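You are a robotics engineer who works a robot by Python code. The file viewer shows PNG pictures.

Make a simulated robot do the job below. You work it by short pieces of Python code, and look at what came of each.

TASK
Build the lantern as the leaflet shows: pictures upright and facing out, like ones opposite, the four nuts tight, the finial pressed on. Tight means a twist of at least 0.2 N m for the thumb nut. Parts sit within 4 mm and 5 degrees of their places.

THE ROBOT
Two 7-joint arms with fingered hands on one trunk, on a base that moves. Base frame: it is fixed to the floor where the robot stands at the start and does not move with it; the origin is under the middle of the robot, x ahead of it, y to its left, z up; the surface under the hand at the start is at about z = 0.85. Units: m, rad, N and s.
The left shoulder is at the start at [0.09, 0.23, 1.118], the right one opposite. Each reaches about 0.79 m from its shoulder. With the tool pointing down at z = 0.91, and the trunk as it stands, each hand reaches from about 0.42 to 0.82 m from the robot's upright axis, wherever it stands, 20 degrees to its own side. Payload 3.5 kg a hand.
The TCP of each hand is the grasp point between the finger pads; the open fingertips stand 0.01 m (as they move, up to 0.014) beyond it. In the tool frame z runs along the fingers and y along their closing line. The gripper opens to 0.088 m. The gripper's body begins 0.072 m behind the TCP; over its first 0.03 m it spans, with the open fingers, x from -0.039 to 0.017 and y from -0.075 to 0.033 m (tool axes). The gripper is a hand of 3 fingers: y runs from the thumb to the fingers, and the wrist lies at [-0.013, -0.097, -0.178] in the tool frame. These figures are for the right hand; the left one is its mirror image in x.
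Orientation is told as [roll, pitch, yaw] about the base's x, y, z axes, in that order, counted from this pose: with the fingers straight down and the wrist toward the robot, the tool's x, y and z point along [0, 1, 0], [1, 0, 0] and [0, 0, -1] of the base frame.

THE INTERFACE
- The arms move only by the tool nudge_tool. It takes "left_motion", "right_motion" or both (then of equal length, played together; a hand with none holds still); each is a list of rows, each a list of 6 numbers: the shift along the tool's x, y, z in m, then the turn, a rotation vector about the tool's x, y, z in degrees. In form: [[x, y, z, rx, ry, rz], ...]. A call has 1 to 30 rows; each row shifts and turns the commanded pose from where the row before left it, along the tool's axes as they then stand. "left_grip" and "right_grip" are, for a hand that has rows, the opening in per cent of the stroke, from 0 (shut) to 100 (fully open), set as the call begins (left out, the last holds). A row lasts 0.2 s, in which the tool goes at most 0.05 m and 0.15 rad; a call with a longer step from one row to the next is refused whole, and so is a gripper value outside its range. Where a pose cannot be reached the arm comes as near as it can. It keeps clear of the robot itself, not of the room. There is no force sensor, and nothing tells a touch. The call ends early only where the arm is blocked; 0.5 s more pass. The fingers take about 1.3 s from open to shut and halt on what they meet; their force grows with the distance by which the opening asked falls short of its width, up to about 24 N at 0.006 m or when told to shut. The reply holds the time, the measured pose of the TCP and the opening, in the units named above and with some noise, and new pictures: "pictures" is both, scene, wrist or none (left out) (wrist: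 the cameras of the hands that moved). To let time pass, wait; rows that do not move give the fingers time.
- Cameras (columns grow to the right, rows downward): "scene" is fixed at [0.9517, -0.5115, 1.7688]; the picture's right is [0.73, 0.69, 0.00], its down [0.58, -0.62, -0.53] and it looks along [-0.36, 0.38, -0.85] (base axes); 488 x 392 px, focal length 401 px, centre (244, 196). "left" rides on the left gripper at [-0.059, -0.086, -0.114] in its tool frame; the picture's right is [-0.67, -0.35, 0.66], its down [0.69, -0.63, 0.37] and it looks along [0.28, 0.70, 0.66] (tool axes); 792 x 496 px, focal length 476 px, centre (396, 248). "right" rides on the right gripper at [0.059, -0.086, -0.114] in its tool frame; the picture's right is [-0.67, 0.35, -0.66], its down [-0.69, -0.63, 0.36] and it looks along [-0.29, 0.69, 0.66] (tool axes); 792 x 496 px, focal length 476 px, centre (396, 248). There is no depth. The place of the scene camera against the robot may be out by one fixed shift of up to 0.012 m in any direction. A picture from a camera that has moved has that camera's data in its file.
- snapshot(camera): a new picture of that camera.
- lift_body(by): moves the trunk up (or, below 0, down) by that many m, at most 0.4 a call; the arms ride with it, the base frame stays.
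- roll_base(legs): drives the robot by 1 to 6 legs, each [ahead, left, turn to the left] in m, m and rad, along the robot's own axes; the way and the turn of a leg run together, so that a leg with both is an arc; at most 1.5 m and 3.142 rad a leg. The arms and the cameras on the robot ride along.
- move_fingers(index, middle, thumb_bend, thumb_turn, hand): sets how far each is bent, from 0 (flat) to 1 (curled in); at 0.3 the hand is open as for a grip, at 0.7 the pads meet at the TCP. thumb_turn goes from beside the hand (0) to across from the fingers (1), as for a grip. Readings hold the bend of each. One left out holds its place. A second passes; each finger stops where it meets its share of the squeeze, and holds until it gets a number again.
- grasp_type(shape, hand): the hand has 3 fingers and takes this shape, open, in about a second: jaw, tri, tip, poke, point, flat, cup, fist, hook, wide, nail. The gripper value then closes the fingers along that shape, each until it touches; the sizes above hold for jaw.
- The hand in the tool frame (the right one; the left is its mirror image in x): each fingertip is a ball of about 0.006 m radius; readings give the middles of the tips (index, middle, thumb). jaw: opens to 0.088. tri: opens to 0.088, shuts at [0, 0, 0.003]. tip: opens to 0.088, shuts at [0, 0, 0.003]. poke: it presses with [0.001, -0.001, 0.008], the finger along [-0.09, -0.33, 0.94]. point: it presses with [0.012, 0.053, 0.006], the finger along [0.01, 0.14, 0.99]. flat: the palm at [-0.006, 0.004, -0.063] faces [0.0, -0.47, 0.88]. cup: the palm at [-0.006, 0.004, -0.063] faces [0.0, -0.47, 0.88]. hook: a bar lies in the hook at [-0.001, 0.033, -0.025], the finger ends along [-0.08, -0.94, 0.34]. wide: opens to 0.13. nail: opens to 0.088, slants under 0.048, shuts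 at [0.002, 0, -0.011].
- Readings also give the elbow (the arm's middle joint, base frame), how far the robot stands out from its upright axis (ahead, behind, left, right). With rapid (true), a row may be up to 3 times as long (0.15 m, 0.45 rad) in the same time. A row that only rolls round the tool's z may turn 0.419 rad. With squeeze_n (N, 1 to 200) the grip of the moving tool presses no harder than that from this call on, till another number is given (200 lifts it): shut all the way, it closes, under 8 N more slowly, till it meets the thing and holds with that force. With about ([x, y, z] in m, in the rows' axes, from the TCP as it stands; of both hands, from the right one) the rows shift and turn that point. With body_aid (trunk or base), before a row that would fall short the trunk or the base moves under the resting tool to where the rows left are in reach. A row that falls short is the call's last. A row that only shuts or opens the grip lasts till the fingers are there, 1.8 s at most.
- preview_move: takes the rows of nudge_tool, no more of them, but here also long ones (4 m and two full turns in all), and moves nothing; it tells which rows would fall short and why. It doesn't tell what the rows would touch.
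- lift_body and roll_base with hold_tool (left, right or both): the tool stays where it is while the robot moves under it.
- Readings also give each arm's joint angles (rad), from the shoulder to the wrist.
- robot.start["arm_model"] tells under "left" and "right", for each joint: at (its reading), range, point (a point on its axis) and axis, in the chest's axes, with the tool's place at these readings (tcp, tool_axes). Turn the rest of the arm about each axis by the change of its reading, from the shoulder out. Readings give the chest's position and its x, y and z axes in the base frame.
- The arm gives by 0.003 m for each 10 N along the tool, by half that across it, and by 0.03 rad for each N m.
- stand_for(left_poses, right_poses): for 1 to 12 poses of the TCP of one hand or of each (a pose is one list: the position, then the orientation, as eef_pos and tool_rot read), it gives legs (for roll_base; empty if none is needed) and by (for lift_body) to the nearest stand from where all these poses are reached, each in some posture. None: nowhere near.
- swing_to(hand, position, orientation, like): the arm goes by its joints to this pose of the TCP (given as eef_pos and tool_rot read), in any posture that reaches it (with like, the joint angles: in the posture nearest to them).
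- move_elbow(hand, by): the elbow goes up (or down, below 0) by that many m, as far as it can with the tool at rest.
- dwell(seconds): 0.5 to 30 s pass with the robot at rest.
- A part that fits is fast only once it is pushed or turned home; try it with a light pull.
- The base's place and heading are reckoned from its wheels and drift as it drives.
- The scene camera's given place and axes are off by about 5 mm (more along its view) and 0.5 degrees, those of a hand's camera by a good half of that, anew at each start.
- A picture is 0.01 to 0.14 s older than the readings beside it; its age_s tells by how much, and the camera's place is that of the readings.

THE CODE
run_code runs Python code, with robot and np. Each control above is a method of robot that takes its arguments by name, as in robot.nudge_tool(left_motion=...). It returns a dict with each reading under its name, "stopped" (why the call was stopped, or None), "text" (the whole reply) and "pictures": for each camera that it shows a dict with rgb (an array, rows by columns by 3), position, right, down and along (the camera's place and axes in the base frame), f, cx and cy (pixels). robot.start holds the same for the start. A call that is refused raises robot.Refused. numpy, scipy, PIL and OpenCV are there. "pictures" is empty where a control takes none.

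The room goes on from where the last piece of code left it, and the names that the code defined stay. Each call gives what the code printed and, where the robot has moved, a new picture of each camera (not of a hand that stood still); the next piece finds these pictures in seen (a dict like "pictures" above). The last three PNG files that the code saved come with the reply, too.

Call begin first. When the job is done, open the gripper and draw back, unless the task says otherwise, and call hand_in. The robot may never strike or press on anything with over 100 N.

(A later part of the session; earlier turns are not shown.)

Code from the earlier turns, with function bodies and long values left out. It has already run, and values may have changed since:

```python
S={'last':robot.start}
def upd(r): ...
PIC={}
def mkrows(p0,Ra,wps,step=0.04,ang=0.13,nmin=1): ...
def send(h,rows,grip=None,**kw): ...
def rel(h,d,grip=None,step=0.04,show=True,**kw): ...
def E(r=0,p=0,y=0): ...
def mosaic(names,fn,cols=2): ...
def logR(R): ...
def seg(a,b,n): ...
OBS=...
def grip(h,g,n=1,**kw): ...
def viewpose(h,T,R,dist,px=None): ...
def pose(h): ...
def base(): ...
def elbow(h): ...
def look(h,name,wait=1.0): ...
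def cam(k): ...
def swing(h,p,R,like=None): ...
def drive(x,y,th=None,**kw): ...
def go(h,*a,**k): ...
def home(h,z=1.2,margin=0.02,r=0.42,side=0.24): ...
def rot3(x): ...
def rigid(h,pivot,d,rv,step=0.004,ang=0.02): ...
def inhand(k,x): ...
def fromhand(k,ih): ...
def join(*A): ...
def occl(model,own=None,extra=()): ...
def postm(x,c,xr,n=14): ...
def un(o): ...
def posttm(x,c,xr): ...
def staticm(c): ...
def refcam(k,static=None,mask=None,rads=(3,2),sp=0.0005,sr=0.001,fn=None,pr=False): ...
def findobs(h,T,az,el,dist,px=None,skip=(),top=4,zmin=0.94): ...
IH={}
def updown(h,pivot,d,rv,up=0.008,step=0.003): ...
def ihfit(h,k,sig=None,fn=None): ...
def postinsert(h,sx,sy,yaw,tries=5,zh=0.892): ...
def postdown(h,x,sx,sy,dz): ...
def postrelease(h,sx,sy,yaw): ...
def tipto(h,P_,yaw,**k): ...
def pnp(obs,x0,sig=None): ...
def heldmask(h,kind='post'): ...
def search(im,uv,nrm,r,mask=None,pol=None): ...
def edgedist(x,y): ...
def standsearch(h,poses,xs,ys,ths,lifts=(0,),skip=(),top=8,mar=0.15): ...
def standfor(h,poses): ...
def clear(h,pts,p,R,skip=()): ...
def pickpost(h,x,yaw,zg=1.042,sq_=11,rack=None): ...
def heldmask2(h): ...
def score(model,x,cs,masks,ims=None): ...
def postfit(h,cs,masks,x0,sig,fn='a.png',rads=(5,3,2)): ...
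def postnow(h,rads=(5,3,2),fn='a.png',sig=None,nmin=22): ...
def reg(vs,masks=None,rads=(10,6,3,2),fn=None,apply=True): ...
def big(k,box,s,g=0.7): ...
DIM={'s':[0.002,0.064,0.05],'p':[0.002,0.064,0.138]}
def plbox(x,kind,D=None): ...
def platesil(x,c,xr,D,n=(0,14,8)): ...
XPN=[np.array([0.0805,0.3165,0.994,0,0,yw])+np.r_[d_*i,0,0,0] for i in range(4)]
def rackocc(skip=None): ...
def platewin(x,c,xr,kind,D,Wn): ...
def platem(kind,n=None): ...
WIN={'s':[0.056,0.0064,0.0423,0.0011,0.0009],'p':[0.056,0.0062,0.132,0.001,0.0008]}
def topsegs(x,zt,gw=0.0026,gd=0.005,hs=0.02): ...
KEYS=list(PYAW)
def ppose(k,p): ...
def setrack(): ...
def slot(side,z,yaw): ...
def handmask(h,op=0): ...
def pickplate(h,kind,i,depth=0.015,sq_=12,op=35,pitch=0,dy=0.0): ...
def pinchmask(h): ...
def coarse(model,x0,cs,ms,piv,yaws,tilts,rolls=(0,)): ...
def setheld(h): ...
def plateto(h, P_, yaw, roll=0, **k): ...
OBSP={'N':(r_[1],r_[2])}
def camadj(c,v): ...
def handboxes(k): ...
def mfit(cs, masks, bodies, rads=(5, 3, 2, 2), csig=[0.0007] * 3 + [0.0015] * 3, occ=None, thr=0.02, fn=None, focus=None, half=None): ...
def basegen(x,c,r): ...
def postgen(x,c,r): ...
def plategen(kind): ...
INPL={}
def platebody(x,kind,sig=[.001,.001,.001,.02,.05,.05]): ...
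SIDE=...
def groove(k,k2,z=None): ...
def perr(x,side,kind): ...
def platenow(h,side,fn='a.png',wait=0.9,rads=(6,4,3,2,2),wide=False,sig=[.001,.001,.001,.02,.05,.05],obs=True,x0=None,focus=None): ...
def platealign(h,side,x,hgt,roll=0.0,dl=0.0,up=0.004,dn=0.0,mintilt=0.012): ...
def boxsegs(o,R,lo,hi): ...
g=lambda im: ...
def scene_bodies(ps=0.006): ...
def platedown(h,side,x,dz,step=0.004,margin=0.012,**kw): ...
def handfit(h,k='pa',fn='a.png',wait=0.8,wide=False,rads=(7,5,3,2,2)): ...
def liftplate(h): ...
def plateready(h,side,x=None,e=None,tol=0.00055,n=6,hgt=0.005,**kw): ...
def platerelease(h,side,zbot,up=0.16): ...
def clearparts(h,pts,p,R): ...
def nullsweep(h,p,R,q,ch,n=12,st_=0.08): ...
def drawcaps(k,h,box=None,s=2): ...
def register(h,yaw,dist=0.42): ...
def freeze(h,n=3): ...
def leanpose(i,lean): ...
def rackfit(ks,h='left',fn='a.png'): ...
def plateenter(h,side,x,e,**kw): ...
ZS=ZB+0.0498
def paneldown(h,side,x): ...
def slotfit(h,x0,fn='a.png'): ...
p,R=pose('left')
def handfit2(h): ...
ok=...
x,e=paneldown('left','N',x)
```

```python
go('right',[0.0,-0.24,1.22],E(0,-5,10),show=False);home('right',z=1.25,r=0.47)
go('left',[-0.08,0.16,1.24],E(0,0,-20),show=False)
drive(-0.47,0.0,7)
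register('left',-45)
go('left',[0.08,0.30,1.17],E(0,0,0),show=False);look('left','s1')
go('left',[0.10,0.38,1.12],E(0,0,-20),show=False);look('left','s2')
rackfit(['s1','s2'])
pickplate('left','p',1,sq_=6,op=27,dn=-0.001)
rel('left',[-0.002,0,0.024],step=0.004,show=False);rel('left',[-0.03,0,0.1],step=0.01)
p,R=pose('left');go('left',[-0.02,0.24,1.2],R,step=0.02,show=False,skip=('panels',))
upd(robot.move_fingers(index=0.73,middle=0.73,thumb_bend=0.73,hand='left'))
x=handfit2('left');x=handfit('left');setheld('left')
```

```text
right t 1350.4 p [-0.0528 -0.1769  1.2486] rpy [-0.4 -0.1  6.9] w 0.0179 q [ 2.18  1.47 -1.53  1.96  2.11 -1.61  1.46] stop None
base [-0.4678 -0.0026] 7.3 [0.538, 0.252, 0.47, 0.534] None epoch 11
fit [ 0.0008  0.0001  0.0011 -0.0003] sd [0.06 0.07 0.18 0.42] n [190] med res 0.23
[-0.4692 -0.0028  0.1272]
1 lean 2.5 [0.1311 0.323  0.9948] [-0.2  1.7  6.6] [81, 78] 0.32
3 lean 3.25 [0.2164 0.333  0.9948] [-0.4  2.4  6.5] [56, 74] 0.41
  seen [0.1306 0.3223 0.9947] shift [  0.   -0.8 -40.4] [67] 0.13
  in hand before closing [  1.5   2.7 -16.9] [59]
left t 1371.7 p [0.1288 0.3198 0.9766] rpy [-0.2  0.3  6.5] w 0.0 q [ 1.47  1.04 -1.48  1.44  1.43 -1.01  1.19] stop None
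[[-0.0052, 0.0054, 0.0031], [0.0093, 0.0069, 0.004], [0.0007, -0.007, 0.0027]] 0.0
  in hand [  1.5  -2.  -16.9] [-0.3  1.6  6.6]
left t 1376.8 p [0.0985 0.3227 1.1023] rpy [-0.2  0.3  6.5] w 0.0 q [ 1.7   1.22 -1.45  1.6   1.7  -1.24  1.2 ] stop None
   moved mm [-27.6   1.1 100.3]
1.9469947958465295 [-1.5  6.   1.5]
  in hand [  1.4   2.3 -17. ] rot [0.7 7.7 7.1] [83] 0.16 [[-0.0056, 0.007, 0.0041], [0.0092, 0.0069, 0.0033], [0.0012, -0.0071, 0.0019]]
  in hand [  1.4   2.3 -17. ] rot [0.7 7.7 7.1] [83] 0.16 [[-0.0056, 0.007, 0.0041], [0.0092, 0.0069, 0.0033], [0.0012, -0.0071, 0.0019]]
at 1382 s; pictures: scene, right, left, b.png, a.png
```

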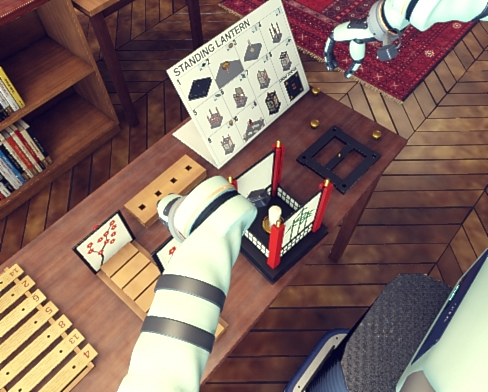

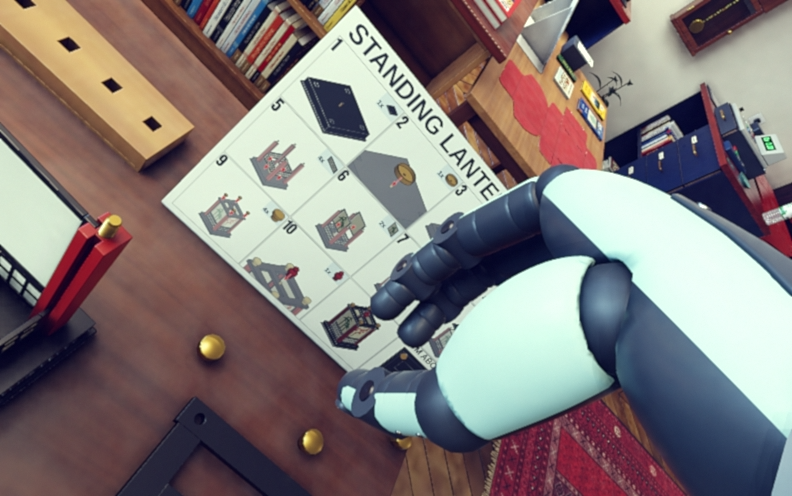

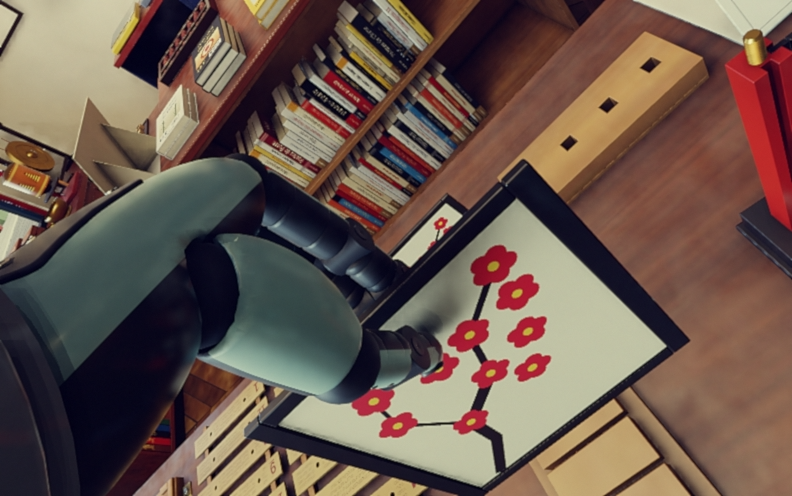

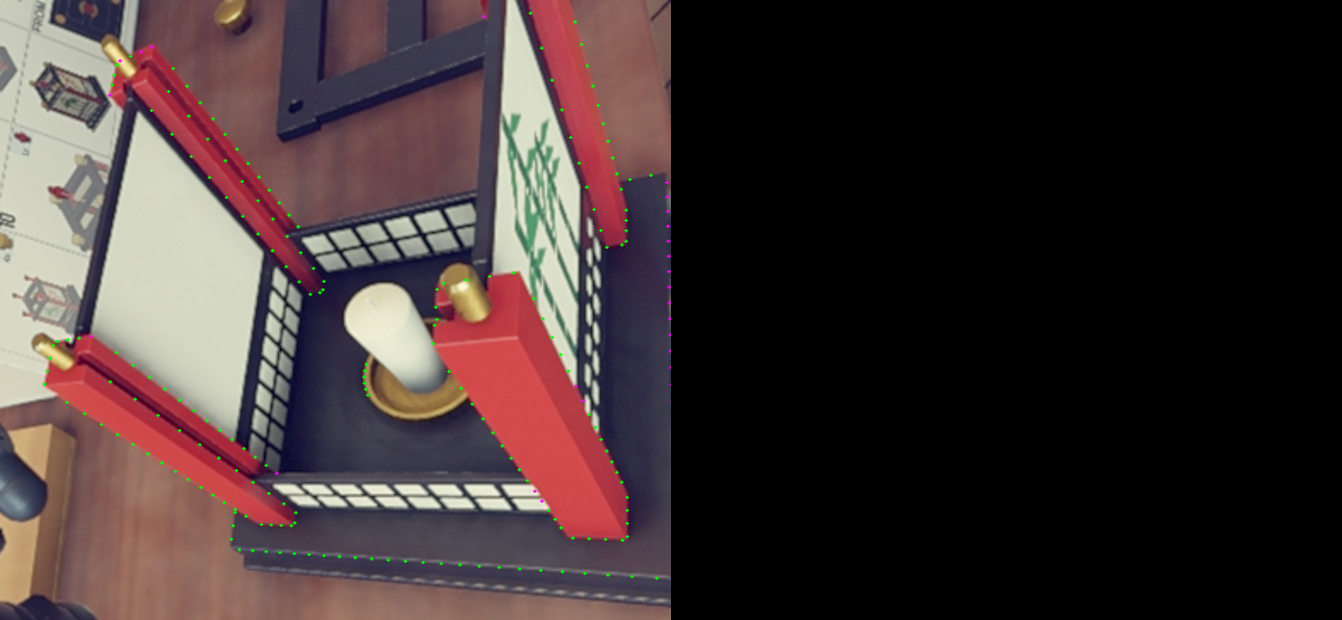

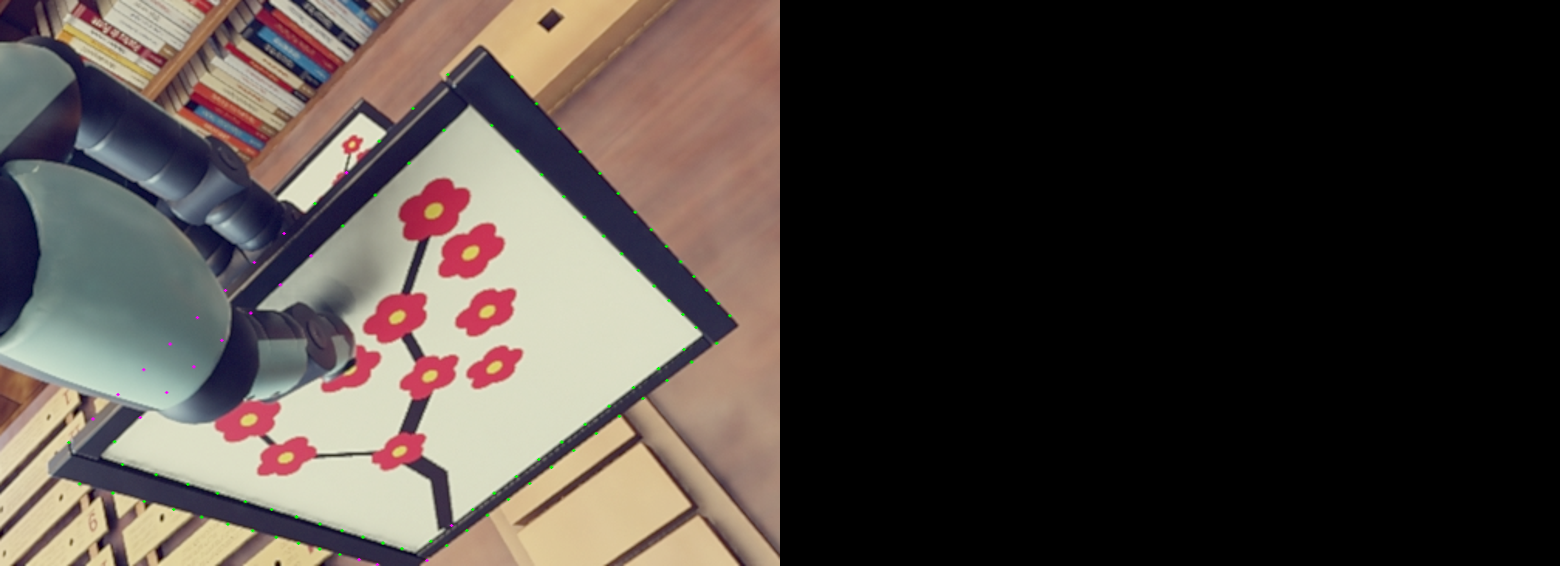

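```python
p,R=pose('left');go('left',[p[0],p[1],1.26],R,step=0.02,show=False)
plateto('left',[0,0.07,1.125],-90,step=0.02,ang=0.06,margin=0.012)
x=handfit('left',fn=None)
res=findobs('right',[0,0.07,1.08],-122,33,0.33,px=(152,170),top=4)
r_=min(res[:4],key=lambda r:np.linalg.norm(logR(r[2]@pose('right')[1].T)))
go('right',r_[1],r_[2]);print(elbow('right'))
x,e,ok=plateready('left','L',n=6,fn='b.png')
if ok: x,e,ok=plateenter('left','L',x,e)
```

```text
left t 1392.2 p [-0.0025  0.0686  1.2442] rpy [ -1.8  -7.1 -90.2] w 0.0006 q [ 1.74  0.79 -0.93  1.36  2.7  -1.68 -0.11] stop None
   err mm [-0.6 -1.6 -1.7] deg [0.1 0.1 0.3] clear (0.03, 'held', 'lantern')
  in hand [  1.3   2.6 -16.9] rot [  0.7  -0.3 -89.2] [75] 0.18 [[-0.0056, 0.007, 0.0041], [0.0092, 0.0069, 0.0033], [0.0012, -0.0071, 0.0019]]
1.39 [-0.026 -0.12   1.175] [ 10. -21.  37.] (152, 170) (0.145, 'palm', 'other') 0.083
1.37 [-0.037 -0.125  1.158] [ 22. -15.  26.] (152, 170) (0.141, 'palm', 'lantern') 0.072
1.37 [-0.019 -0.111  1.192] [ -3. -24.  51.] (152, 170) (0.13, 'palm', 'other') 0.091
1.34 [-0.016 -0.099  1.209] [-17. -24.  64.] (152, 170) (0.117, 'palm', 'other') 0.068
right t 1394.5 p [-0.039  -0.1262  1.158 ] rpy [ 22.  -15.   25.6] w 0.0179 q [ 1.76  1.77 -1.46  2.41  1.59 -0.64  1.2 ] stop None
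   err mm [-1.5 -1.  -0.1] deg [ 0.  -0.1 -0.1] clear (0.141, 'palm', 'lantern')
[-0.2769 -0.4979  1.3128]
  A [ 0.2  0.7 49.7] B [-1.   0.3 50.6] rot [  0.7  -0.4 -89.1] n [75, 30] 0.23 ih [  1.3   2.6 -17. ] tcp z 1.2443
  A [-1.3  0.6 23.8] B [ 0.2 -0.7 24.2] rot [  0.1  -0.2 -90. ] n [76, 51] 0.26 ih [  1.4   2.7 -16.9] tcp z 1.2183
  A [-0.3  2.   4.2] B [-0.9  0.8  4.3] rot [  0.1  -0.  -89.2] n [70, 57] 0.29 ih [  1.4   2.7 -16.9] tcp z 1.1989
  A [-0.4 -0.1  5.8] B [ 0.3 -1.   5.6] rot [  0.    0.1 -89.7] n [69, 55] 0.27 ih [  1.4   2.7 -16.8] tcp z 1.2004
  A [-0.4  0.6 -5.3] B [ 0.2 -0.5 -5.6] rot [ -0.3   0.1 -89.8] n [70, 64] 0.31 ih [  1.4   2.5 -16.9] tcp z 1.1891
entered
at 1407 s; pictures: scene, right, left, b.png, a.png
```

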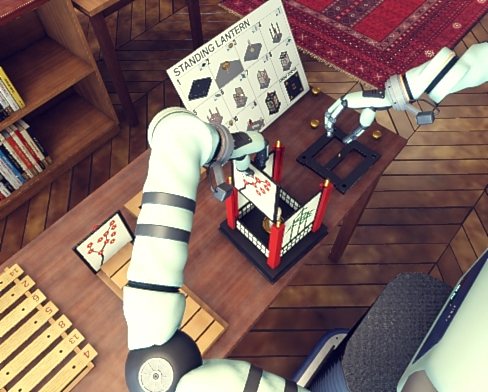

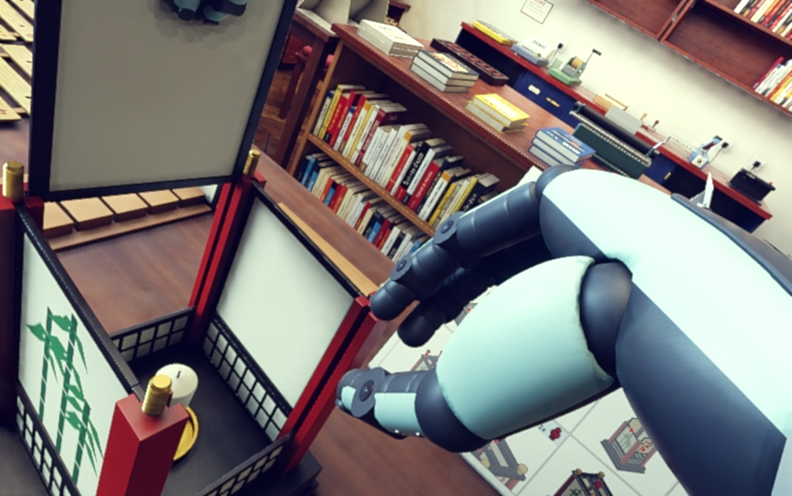

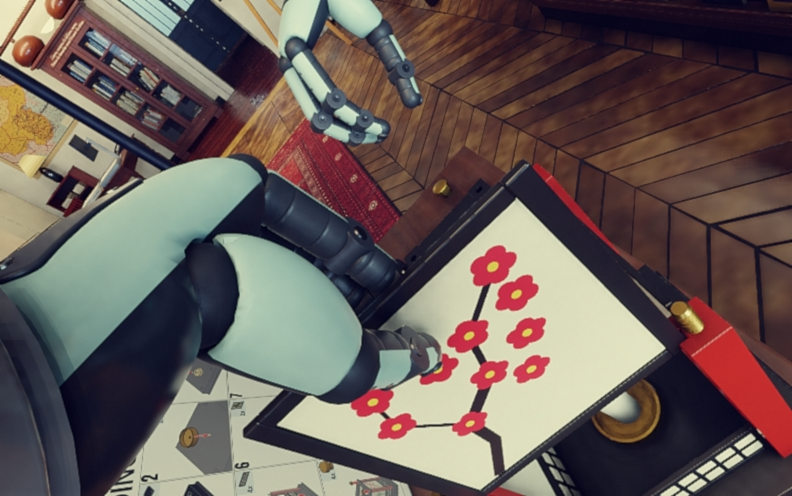

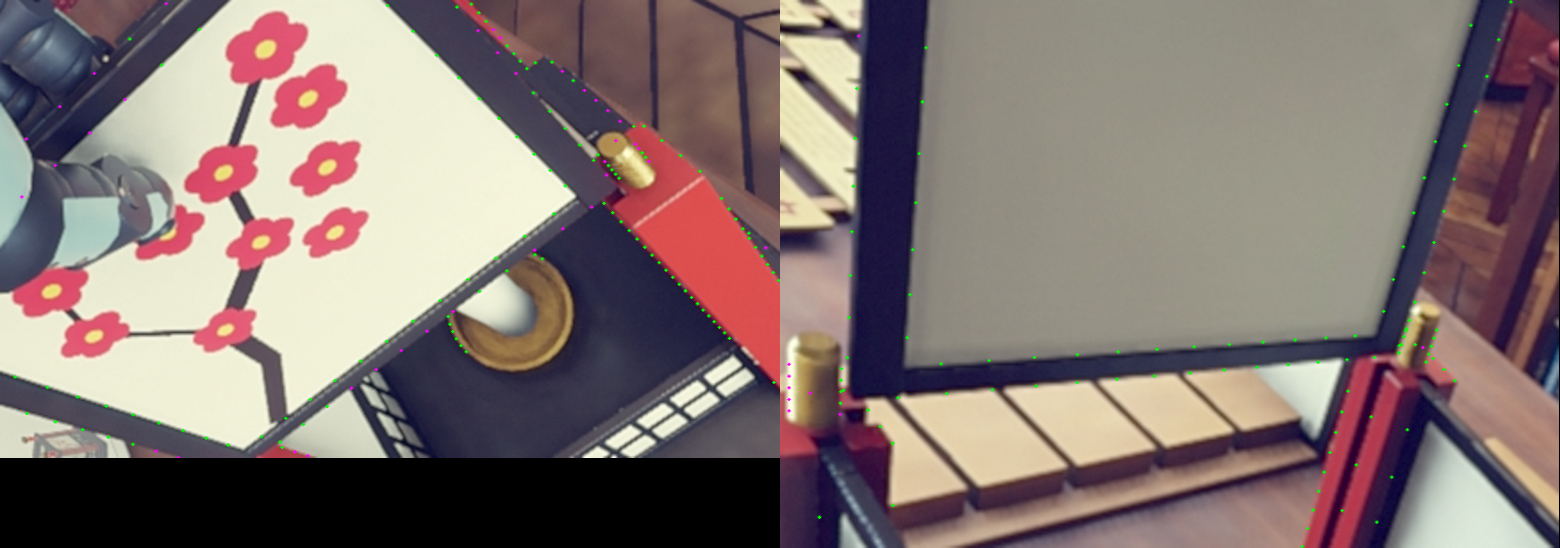

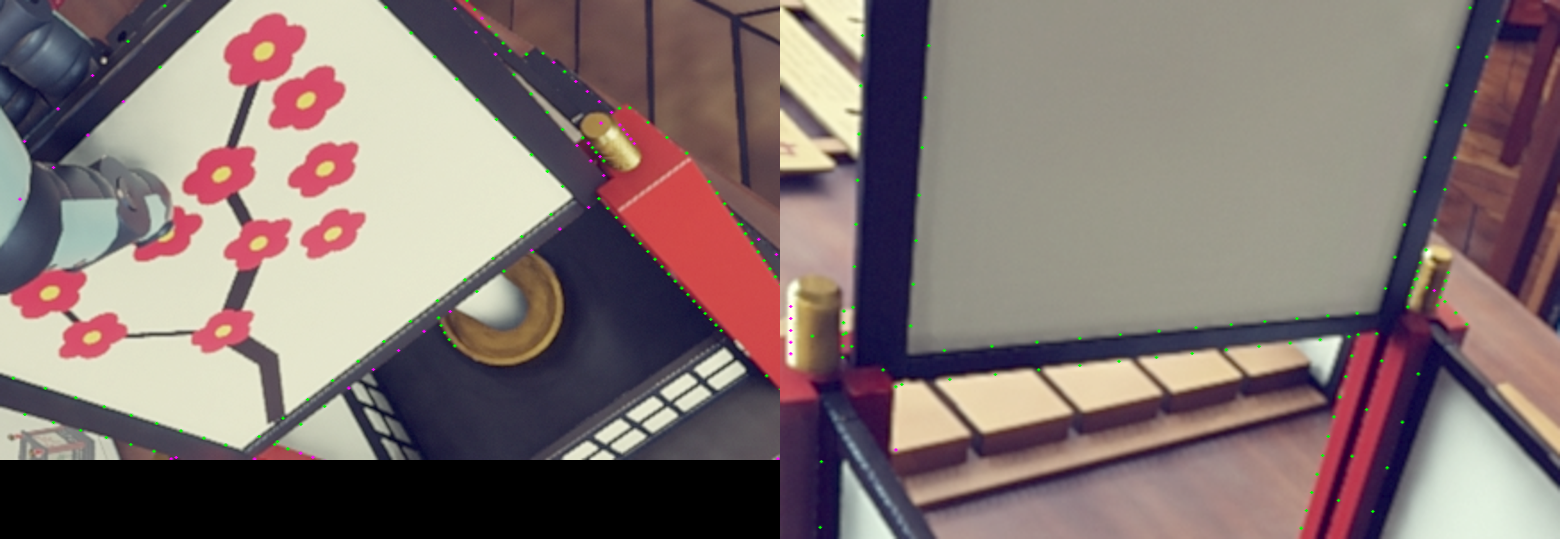

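```python
x,e=paneldown('left','L',x)
if x[2]-0.138-ZS<0.003: platerelease('left','L',ZS,0.09)
```

```text
A [  0.4   0.7 -29.9] B [  2.6  -1.1 -30.4] rot [  0.4   0.2 -89.9] n [68, 56] 0.22 ih [  1.4   2.6 -17.1] tcp z 1.1643
   clear (0.132, 'palm', 'lantern') slip mm [ 0.   0.1 -0.2] top [0.0011 0.0688 1.1817]
  A [ -0.5  -0.7 -75.4] B [  1.7  -2.4 -75.6] rot [ -0.    0.1 -89.7] n [58, 52] 0.24 ih [  1.4   2.4 -17.1] tcp z 1.1196
   clear (0.091, 'palm', 'lantern') slip mm [-0.1 -0.2 -0. ] top [-0.0006  0.0704  1.1364]
  A [  -0.5    0.2 -121.3] B [   1.2   -1.7 -121.1] rot [ -0.1  -0.1 -89.7] n [48, 46] 0.19 ih [  1.3   2.4 -17. ] tcp z 1.0743
   clear (0.055, 'palm', 'lantern') slip mm [-0.  -0.   0.1] top [-0.      0.0702  1.0907]
  A [  -1.9    0.9 -139.3] B [   0.9   -0.9 -139. ] rot [ -0.1  -0.1 -89.8] n [46, 29] 0.17 ih [  1.3   2.4 -17.4] tcp z 1.0556
   clear (0.041, 'palm', 'lantern') slip mm [-0.1 -0.  -0.4] top [0.0008 0.0706 1.0727]
gap mm 0.03146847479174042
left t 1421.2 p [-0.0019  0.0699  1.0557] rpy [ -2.3  -7.8 -90.6] w 0.021 q [ 1.35  0.77 -0.98  1.56  2.37 -1.38 -0.35] stop None
left t 1423.9 p [-0.0022  0.0707  1.1739] rpy [ -2.2  -7.7 -90.7] w 0.021 q [ 1.58  0.8  -0.94  1.47  2.58 -1.56 -0.2 ] stop None
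   moved mm [-0.5  1.5 90.3]
at 1424 s; pictures: scene, left, a.png
```

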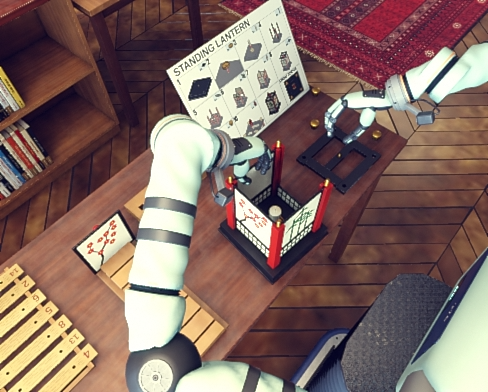

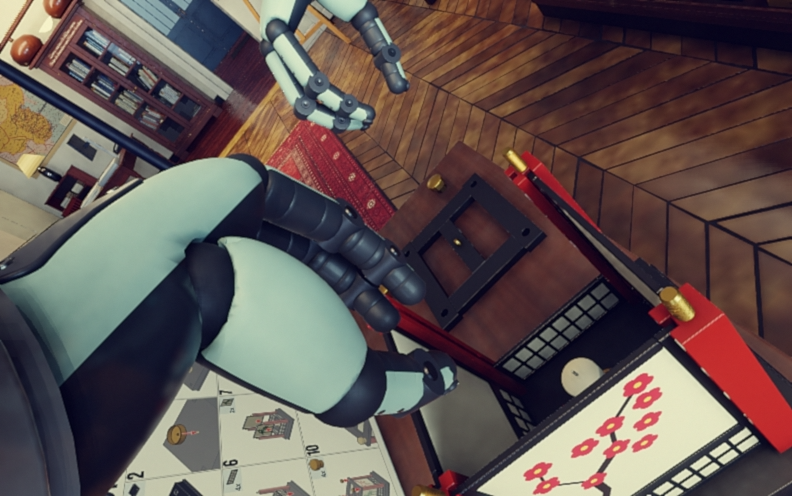

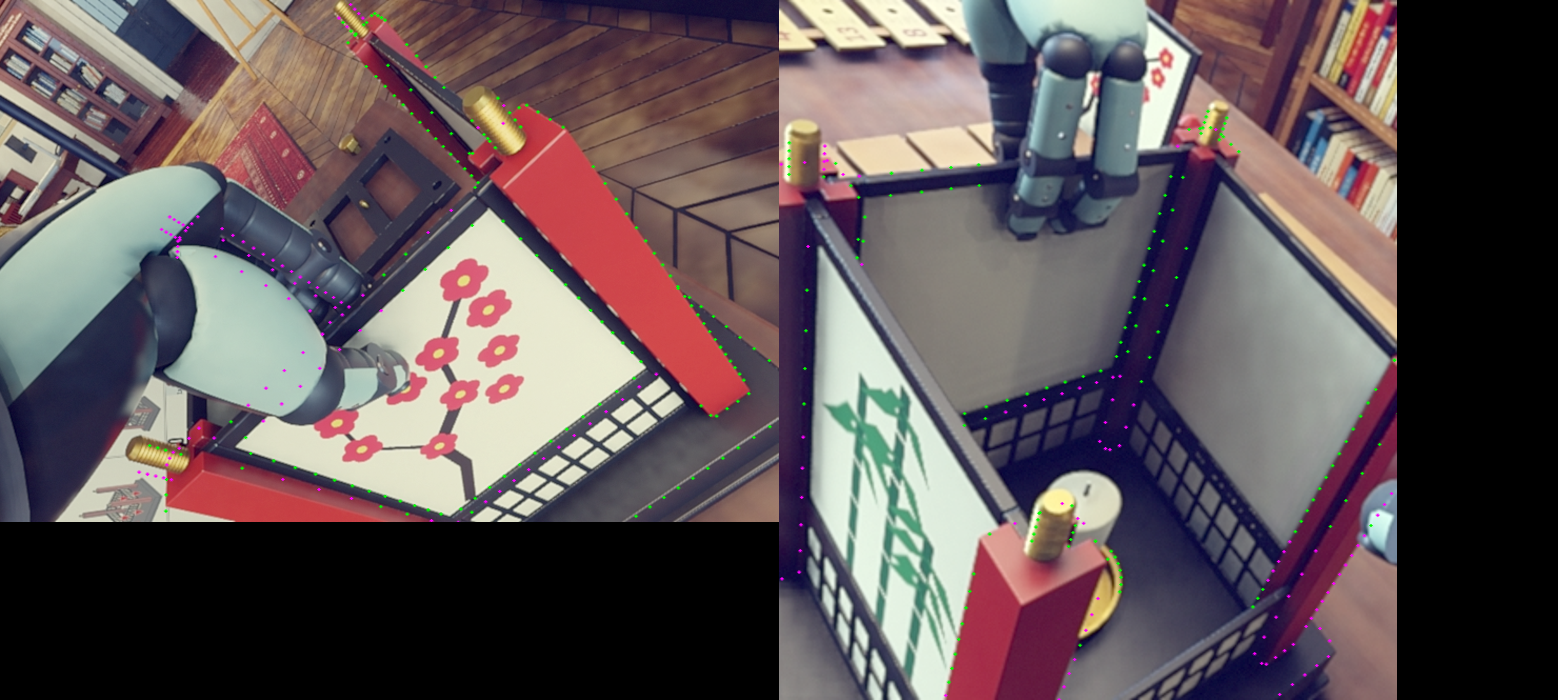

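```python
def setlantern():
    X=[seg([x,y,0.885],[x,y,1.095],15) for x,y in KEYS]
    for k,(kind,x) in INPL.items():
        if kind=='p':
            a,b=SIDE[k[0]];X+=[seg([*a,z],[*b,z],8) for z in (1.07,1.03,0.99)]
    OBS['lantern']=np.vstack(X)
setlantern()
go('left',[-0.03,0.2,1.25],E(0,0,-50),show=False);home('left',z=1.25,r=0.45,side=0.2)
p,R=pose('right');go('right',p+[0,-0.03,0.07],R,show=False);home('right',z=1.25,r=0.47)
drive(-0.455,0.32,7)
register('right',0)
go('right',[0.10,0.28,1.16],E(0,0,15),show=False);look('right','s1')
rackfit(['s1'],fn='a.png');print(elbow('right'))
```

```text
left t 1428.3 p [-0.049   0.2533  1.2508] rpy [-0.3  0.1  7. ] w 0.021 q [ 2.07  1.42 -1.32  2.02  2.16 -1.75  1.62] stop None
right t 1431.4 p [ 0.0263 -0.1828  1.2517] rpy [ 0.1 -0.1  7.1] w 0.0179 q [ 2.12  1.49 -1.45  1.96  2.12 -1.64  1.46] stop None
base [-0.4498  0.3197] 7.6 [0.514, 0.254, 0.521, 0.538] None epoch 12
fit [-0.0001  0.0053  0.0008  0.0106] sd [0.09 0.05 0.17 0.82] n [100] med res 0.28
[-0.4464  0.3192  0.1227]
3 lean 4.25 [0.2188 0.3319 0.9945] [-0.4  2.8  6.4] [82] 0.29
[-0.1177 -0.0139  1.3495]
at 1444 s; pictures: scene, right, left, b.png, a.png
```

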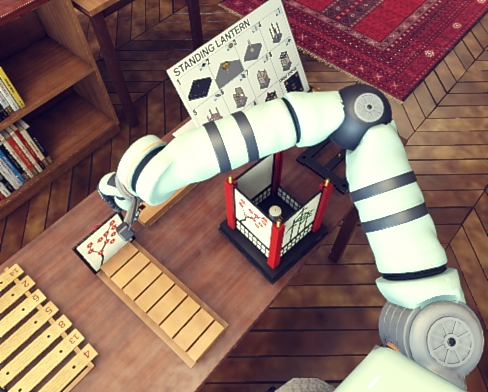

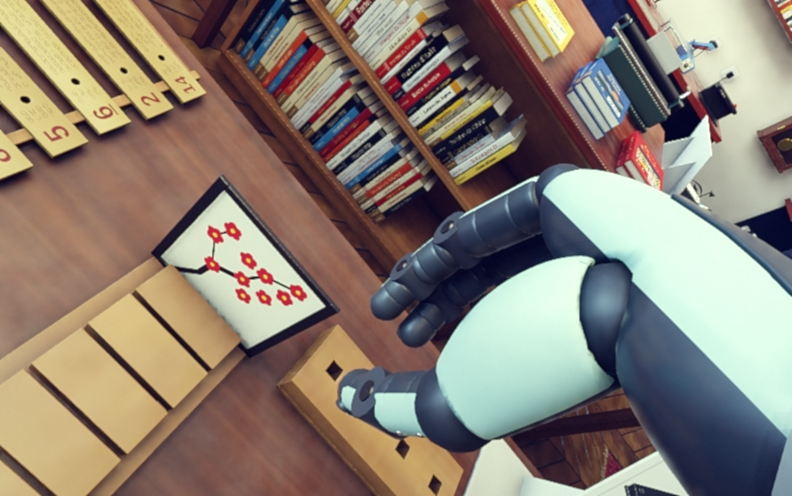

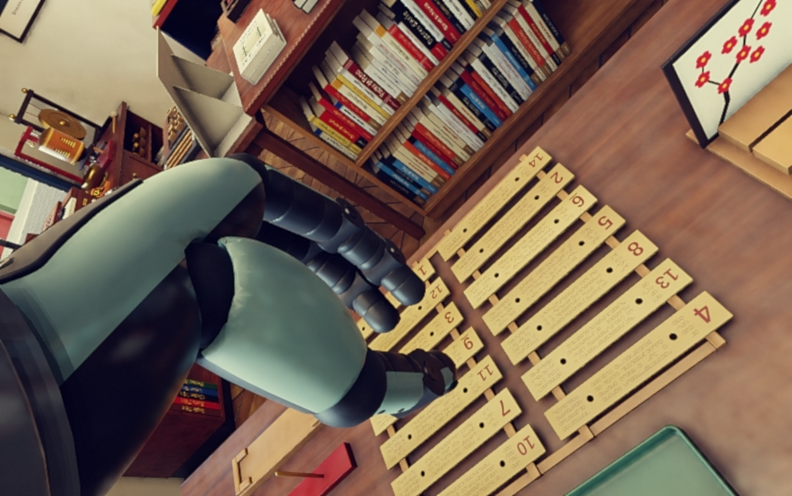

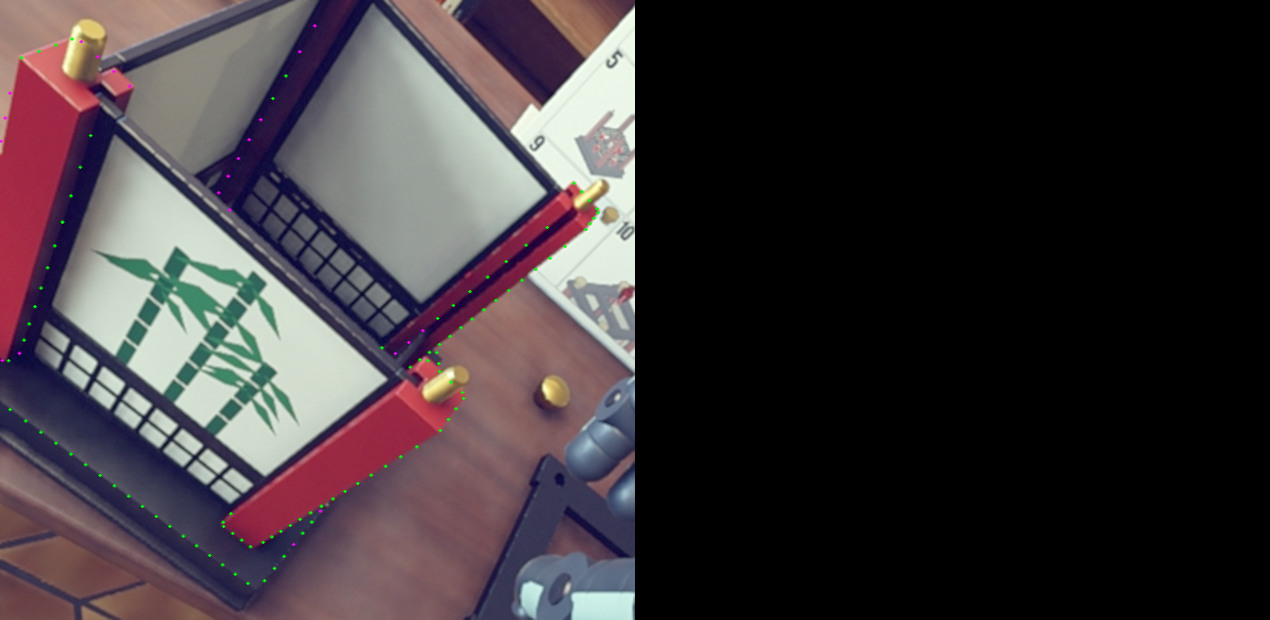

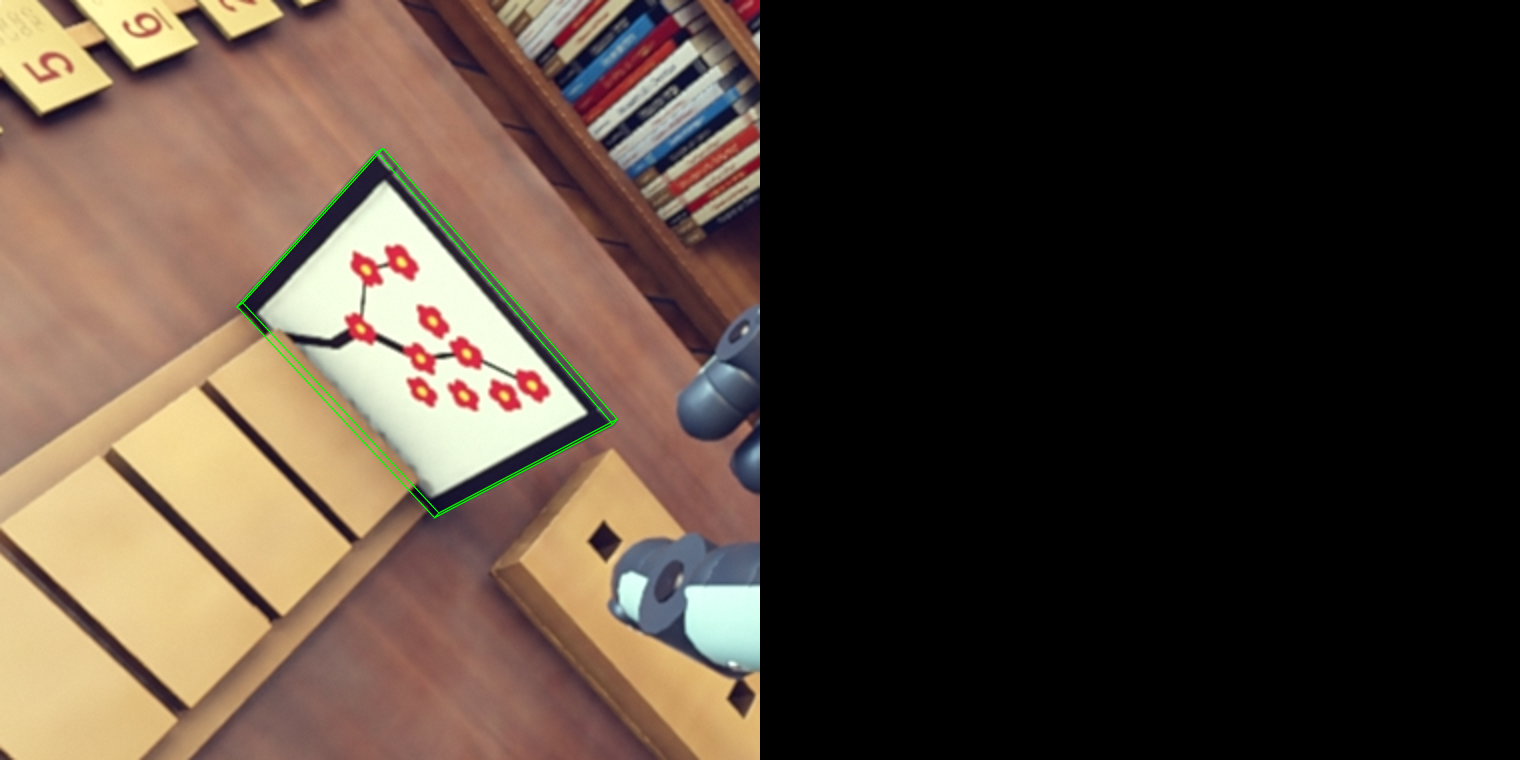

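```python
import inspect
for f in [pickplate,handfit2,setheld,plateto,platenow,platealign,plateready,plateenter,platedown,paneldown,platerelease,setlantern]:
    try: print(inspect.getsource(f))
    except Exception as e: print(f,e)
print(base(),pose('right'),pose('left'))
```

```text
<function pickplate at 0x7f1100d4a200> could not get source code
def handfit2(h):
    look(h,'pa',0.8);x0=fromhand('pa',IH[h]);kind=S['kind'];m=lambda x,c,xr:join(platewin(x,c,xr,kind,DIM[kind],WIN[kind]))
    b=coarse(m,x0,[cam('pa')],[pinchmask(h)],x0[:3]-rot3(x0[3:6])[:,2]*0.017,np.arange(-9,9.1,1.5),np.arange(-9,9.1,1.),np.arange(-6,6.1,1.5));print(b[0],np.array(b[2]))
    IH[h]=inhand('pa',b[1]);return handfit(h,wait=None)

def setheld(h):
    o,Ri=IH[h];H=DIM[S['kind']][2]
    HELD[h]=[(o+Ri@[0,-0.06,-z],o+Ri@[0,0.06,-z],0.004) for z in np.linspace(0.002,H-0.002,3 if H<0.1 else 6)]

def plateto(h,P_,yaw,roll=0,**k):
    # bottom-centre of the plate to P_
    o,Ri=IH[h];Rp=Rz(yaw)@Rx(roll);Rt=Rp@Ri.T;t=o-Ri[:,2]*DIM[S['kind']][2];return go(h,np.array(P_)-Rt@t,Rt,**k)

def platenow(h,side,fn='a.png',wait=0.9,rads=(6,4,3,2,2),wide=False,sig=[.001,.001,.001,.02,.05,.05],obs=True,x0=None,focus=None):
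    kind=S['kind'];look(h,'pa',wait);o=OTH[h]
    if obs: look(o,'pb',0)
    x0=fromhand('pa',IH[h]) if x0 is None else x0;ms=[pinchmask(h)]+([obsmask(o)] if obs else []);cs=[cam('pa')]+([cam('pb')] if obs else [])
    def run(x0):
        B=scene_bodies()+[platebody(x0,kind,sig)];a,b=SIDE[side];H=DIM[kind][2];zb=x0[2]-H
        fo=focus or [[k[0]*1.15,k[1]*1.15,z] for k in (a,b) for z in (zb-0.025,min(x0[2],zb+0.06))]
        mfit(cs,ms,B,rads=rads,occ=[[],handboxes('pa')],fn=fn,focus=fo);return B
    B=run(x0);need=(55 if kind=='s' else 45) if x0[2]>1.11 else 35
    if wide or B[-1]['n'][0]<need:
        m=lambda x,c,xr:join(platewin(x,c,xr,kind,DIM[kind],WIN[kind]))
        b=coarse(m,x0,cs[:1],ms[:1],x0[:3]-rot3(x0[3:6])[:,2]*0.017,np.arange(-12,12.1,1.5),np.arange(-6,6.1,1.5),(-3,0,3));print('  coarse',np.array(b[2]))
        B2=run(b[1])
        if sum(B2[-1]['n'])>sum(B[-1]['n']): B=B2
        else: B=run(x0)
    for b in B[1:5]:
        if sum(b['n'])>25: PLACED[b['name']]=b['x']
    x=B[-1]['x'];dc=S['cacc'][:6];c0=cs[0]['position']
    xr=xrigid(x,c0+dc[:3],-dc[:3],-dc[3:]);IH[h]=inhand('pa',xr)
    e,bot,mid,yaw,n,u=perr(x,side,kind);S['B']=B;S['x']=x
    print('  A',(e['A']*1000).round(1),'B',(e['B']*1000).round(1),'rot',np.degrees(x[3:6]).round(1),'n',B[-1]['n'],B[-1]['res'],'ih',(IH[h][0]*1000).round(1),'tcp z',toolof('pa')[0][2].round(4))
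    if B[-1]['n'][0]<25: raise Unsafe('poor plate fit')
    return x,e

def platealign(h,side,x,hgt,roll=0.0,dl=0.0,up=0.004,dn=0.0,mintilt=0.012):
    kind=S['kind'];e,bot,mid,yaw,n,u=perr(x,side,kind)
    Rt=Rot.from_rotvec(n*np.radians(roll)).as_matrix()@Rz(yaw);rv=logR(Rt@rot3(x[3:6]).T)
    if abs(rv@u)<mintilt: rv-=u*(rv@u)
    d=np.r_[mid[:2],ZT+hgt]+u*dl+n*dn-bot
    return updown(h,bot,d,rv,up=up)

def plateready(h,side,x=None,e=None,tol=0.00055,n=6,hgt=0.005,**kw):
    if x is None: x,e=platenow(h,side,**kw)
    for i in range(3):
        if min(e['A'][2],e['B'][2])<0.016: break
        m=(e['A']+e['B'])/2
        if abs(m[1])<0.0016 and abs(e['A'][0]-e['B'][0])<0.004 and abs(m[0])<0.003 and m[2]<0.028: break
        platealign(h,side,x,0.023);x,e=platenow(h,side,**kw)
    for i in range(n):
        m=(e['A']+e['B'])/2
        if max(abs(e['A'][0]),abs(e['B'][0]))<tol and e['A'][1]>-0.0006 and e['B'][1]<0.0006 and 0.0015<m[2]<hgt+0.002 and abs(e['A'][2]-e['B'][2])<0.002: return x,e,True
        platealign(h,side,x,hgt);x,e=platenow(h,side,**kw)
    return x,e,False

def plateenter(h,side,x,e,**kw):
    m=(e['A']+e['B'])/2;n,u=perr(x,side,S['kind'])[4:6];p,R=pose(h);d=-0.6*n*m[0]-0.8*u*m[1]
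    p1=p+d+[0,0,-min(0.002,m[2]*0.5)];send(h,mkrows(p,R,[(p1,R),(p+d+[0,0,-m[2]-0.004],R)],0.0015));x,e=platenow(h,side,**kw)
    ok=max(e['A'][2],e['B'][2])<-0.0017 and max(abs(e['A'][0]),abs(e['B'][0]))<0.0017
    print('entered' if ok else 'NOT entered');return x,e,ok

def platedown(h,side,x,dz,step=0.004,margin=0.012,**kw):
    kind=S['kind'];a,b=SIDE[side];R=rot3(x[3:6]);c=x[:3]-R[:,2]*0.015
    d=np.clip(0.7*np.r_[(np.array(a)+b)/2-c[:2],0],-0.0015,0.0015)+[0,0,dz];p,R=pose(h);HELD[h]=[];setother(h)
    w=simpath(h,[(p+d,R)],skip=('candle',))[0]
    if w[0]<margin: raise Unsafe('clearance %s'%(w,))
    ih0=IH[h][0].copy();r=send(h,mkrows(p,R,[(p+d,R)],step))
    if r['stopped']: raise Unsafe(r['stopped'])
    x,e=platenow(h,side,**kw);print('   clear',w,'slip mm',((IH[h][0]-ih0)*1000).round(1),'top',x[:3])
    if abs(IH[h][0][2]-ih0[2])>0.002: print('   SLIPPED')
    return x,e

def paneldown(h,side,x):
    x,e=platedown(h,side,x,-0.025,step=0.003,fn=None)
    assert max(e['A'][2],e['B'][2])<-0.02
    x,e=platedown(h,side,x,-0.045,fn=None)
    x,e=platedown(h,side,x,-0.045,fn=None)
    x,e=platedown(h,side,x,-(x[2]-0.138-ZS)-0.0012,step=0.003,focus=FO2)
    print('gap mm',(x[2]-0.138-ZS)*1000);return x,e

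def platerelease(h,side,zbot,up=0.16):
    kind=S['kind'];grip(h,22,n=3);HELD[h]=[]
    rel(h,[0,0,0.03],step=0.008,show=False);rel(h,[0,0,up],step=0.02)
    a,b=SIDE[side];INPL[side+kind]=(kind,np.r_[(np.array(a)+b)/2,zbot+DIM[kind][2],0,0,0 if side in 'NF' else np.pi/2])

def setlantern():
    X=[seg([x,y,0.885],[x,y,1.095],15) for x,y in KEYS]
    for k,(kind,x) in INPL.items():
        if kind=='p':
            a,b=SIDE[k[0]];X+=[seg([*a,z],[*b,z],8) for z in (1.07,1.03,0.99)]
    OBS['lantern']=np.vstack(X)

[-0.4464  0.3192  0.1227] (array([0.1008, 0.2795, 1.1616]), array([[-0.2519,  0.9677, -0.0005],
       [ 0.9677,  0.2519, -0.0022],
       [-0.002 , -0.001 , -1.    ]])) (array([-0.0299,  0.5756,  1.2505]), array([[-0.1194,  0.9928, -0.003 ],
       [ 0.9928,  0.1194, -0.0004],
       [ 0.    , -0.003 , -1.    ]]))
at 1444 s; pictures: none, as the robot has not moved
```

```python
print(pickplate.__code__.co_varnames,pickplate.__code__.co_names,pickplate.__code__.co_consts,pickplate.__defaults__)
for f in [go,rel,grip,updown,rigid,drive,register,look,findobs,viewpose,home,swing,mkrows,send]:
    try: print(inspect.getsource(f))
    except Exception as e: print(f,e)
print(XPN,list(OBS.keys()))
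robot.snapshot(camera='scene')
```

```text
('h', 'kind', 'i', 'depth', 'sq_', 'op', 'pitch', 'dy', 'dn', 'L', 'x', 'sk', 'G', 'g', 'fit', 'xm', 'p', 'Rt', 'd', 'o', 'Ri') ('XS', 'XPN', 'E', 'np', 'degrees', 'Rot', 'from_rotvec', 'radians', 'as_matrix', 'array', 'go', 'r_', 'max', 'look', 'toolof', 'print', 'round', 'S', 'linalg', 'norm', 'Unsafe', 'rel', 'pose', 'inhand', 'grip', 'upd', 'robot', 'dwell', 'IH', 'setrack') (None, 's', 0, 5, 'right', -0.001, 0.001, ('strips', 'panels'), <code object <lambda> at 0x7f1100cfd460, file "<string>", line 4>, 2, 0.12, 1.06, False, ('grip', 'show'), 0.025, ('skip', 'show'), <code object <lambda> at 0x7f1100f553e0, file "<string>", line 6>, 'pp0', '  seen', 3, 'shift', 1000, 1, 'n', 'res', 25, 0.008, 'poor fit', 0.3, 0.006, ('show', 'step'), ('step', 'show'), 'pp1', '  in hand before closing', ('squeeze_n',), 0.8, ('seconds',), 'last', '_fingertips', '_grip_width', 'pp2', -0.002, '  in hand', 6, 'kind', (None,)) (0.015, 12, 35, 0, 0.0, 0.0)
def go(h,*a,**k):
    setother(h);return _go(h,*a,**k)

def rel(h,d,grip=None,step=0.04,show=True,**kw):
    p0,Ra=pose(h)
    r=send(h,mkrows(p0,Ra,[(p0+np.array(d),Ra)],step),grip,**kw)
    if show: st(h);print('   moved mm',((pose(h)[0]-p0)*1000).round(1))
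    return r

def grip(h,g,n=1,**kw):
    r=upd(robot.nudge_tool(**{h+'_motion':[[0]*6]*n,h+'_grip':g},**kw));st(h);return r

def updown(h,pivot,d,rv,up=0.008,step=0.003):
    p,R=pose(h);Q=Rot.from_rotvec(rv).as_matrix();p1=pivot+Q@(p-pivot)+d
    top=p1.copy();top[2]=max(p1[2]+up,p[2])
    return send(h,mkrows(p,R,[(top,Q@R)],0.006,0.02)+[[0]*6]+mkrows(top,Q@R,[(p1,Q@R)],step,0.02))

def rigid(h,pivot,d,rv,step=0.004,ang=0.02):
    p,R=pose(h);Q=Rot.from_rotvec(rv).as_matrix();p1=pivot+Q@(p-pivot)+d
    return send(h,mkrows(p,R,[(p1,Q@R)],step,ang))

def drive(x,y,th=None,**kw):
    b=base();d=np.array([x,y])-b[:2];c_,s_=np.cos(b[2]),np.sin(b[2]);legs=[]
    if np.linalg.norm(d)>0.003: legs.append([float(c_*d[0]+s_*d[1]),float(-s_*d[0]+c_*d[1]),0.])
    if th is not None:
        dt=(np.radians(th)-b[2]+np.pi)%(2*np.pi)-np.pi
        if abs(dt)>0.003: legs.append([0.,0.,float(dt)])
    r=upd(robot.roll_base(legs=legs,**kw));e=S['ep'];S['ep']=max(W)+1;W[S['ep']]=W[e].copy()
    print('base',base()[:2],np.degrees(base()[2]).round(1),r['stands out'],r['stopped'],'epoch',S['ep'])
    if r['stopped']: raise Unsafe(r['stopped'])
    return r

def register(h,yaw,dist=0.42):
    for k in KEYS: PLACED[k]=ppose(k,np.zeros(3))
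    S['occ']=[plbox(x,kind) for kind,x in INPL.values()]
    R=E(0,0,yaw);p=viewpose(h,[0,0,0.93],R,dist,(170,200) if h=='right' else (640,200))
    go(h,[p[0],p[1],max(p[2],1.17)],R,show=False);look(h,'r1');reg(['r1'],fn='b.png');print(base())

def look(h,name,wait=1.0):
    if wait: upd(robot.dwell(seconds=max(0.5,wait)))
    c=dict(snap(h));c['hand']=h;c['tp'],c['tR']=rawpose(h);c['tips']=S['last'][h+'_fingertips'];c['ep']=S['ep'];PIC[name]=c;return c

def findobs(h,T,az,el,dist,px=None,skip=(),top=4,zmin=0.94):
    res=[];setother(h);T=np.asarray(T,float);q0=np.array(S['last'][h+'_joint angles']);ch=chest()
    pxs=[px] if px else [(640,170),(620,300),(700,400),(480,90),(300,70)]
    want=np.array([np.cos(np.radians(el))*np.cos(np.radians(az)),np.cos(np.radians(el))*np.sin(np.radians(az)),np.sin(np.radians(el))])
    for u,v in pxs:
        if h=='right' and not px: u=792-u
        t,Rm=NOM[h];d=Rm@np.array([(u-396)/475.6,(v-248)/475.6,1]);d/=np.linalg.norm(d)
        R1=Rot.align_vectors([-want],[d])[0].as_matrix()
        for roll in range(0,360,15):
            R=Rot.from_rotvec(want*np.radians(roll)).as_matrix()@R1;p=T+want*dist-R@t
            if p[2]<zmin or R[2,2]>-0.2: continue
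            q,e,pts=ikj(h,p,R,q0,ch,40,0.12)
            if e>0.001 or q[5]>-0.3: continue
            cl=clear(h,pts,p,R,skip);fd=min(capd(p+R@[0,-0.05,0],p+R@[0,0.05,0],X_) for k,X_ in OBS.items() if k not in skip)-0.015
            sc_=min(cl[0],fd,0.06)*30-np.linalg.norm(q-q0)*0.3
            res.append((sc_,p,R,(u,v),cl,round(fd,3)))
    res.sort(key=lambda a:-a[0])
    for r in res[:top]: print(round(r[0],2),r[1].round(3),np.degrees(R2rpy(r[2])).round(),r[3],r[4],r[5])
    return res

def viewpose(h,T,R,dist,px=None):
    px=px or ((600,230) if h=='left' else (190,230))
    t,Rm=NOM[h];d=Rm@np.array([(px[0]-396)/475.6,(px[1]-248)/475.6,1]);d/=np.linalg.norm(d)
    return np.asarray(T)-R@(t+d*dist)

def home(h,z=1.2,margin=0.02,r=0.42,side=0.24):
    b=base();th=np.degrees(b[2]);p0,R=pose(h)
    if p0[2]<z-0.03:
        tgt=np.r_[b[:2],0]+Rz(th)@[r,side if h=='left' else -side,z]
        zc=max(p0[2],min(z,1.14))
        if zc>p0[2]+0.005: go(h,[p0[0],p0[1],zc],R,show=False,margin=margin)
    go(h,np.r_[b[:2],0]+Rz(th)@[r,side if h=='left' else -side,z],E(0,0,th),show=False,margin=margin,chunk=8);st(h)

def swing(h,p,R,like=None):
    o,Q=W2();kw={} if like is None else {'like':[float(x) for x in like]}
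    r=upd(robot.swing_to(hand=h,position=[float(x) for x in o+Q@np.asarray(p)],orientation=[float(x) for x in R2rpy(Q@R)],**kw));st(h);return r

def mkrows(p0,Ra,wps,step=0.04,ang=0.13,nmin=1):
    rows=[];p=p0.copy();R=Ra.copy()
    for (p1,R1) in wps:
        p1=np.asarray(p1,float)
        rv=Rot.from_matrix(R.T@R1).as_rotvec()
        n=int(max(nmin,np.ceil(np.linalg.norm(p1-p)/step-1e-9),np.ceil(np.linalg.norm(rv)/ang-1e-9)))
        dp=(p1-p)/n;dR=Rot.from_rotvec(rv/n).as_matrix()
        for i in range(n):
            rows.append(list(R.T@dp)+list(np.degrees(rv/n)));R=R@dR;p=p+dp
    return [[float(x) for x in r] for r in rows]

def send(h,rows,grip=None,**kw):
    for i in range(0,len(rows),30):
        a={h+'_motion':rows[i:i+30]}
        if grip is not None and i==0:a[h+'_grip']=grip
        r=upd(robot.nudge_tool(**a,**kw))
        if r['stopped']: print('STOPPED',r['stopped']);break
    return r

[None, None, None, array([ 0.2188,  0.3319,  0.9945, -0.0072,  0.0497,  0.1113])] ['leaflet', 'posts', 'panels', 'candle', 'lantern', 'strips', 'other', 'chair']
at 1444 s; pictures: none, as the robot has not moved
```

```python
pickplate('right','p',3,sq_=6,op=27,dn=-0.001)
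```

```text
seen [0.219  0.3322 0.9947] shift [ -0.1   2.2 -38.1] [68] 0.17
  in hand before closing [ -2.    0.9 -14.4] [62]
right t 1452.1 p [0.2166 0.3353 0.9813] rpy [ 0.  -0.2  6.2] w 0.0 q [ 1.7   0.54 -1.66  1.09  1.52 -1.07  1.43] stop None
[[0.0056, 0.0043, 0.0044], [-0.009, 0.0059, 0.0029], [-0.0006, -0.0078, 0.0026]] 0.0
  in hand [ -2.   -2.  -14.4] [-0.3  2.6  6.2]
at 1453 s; pictures: scene, right
```

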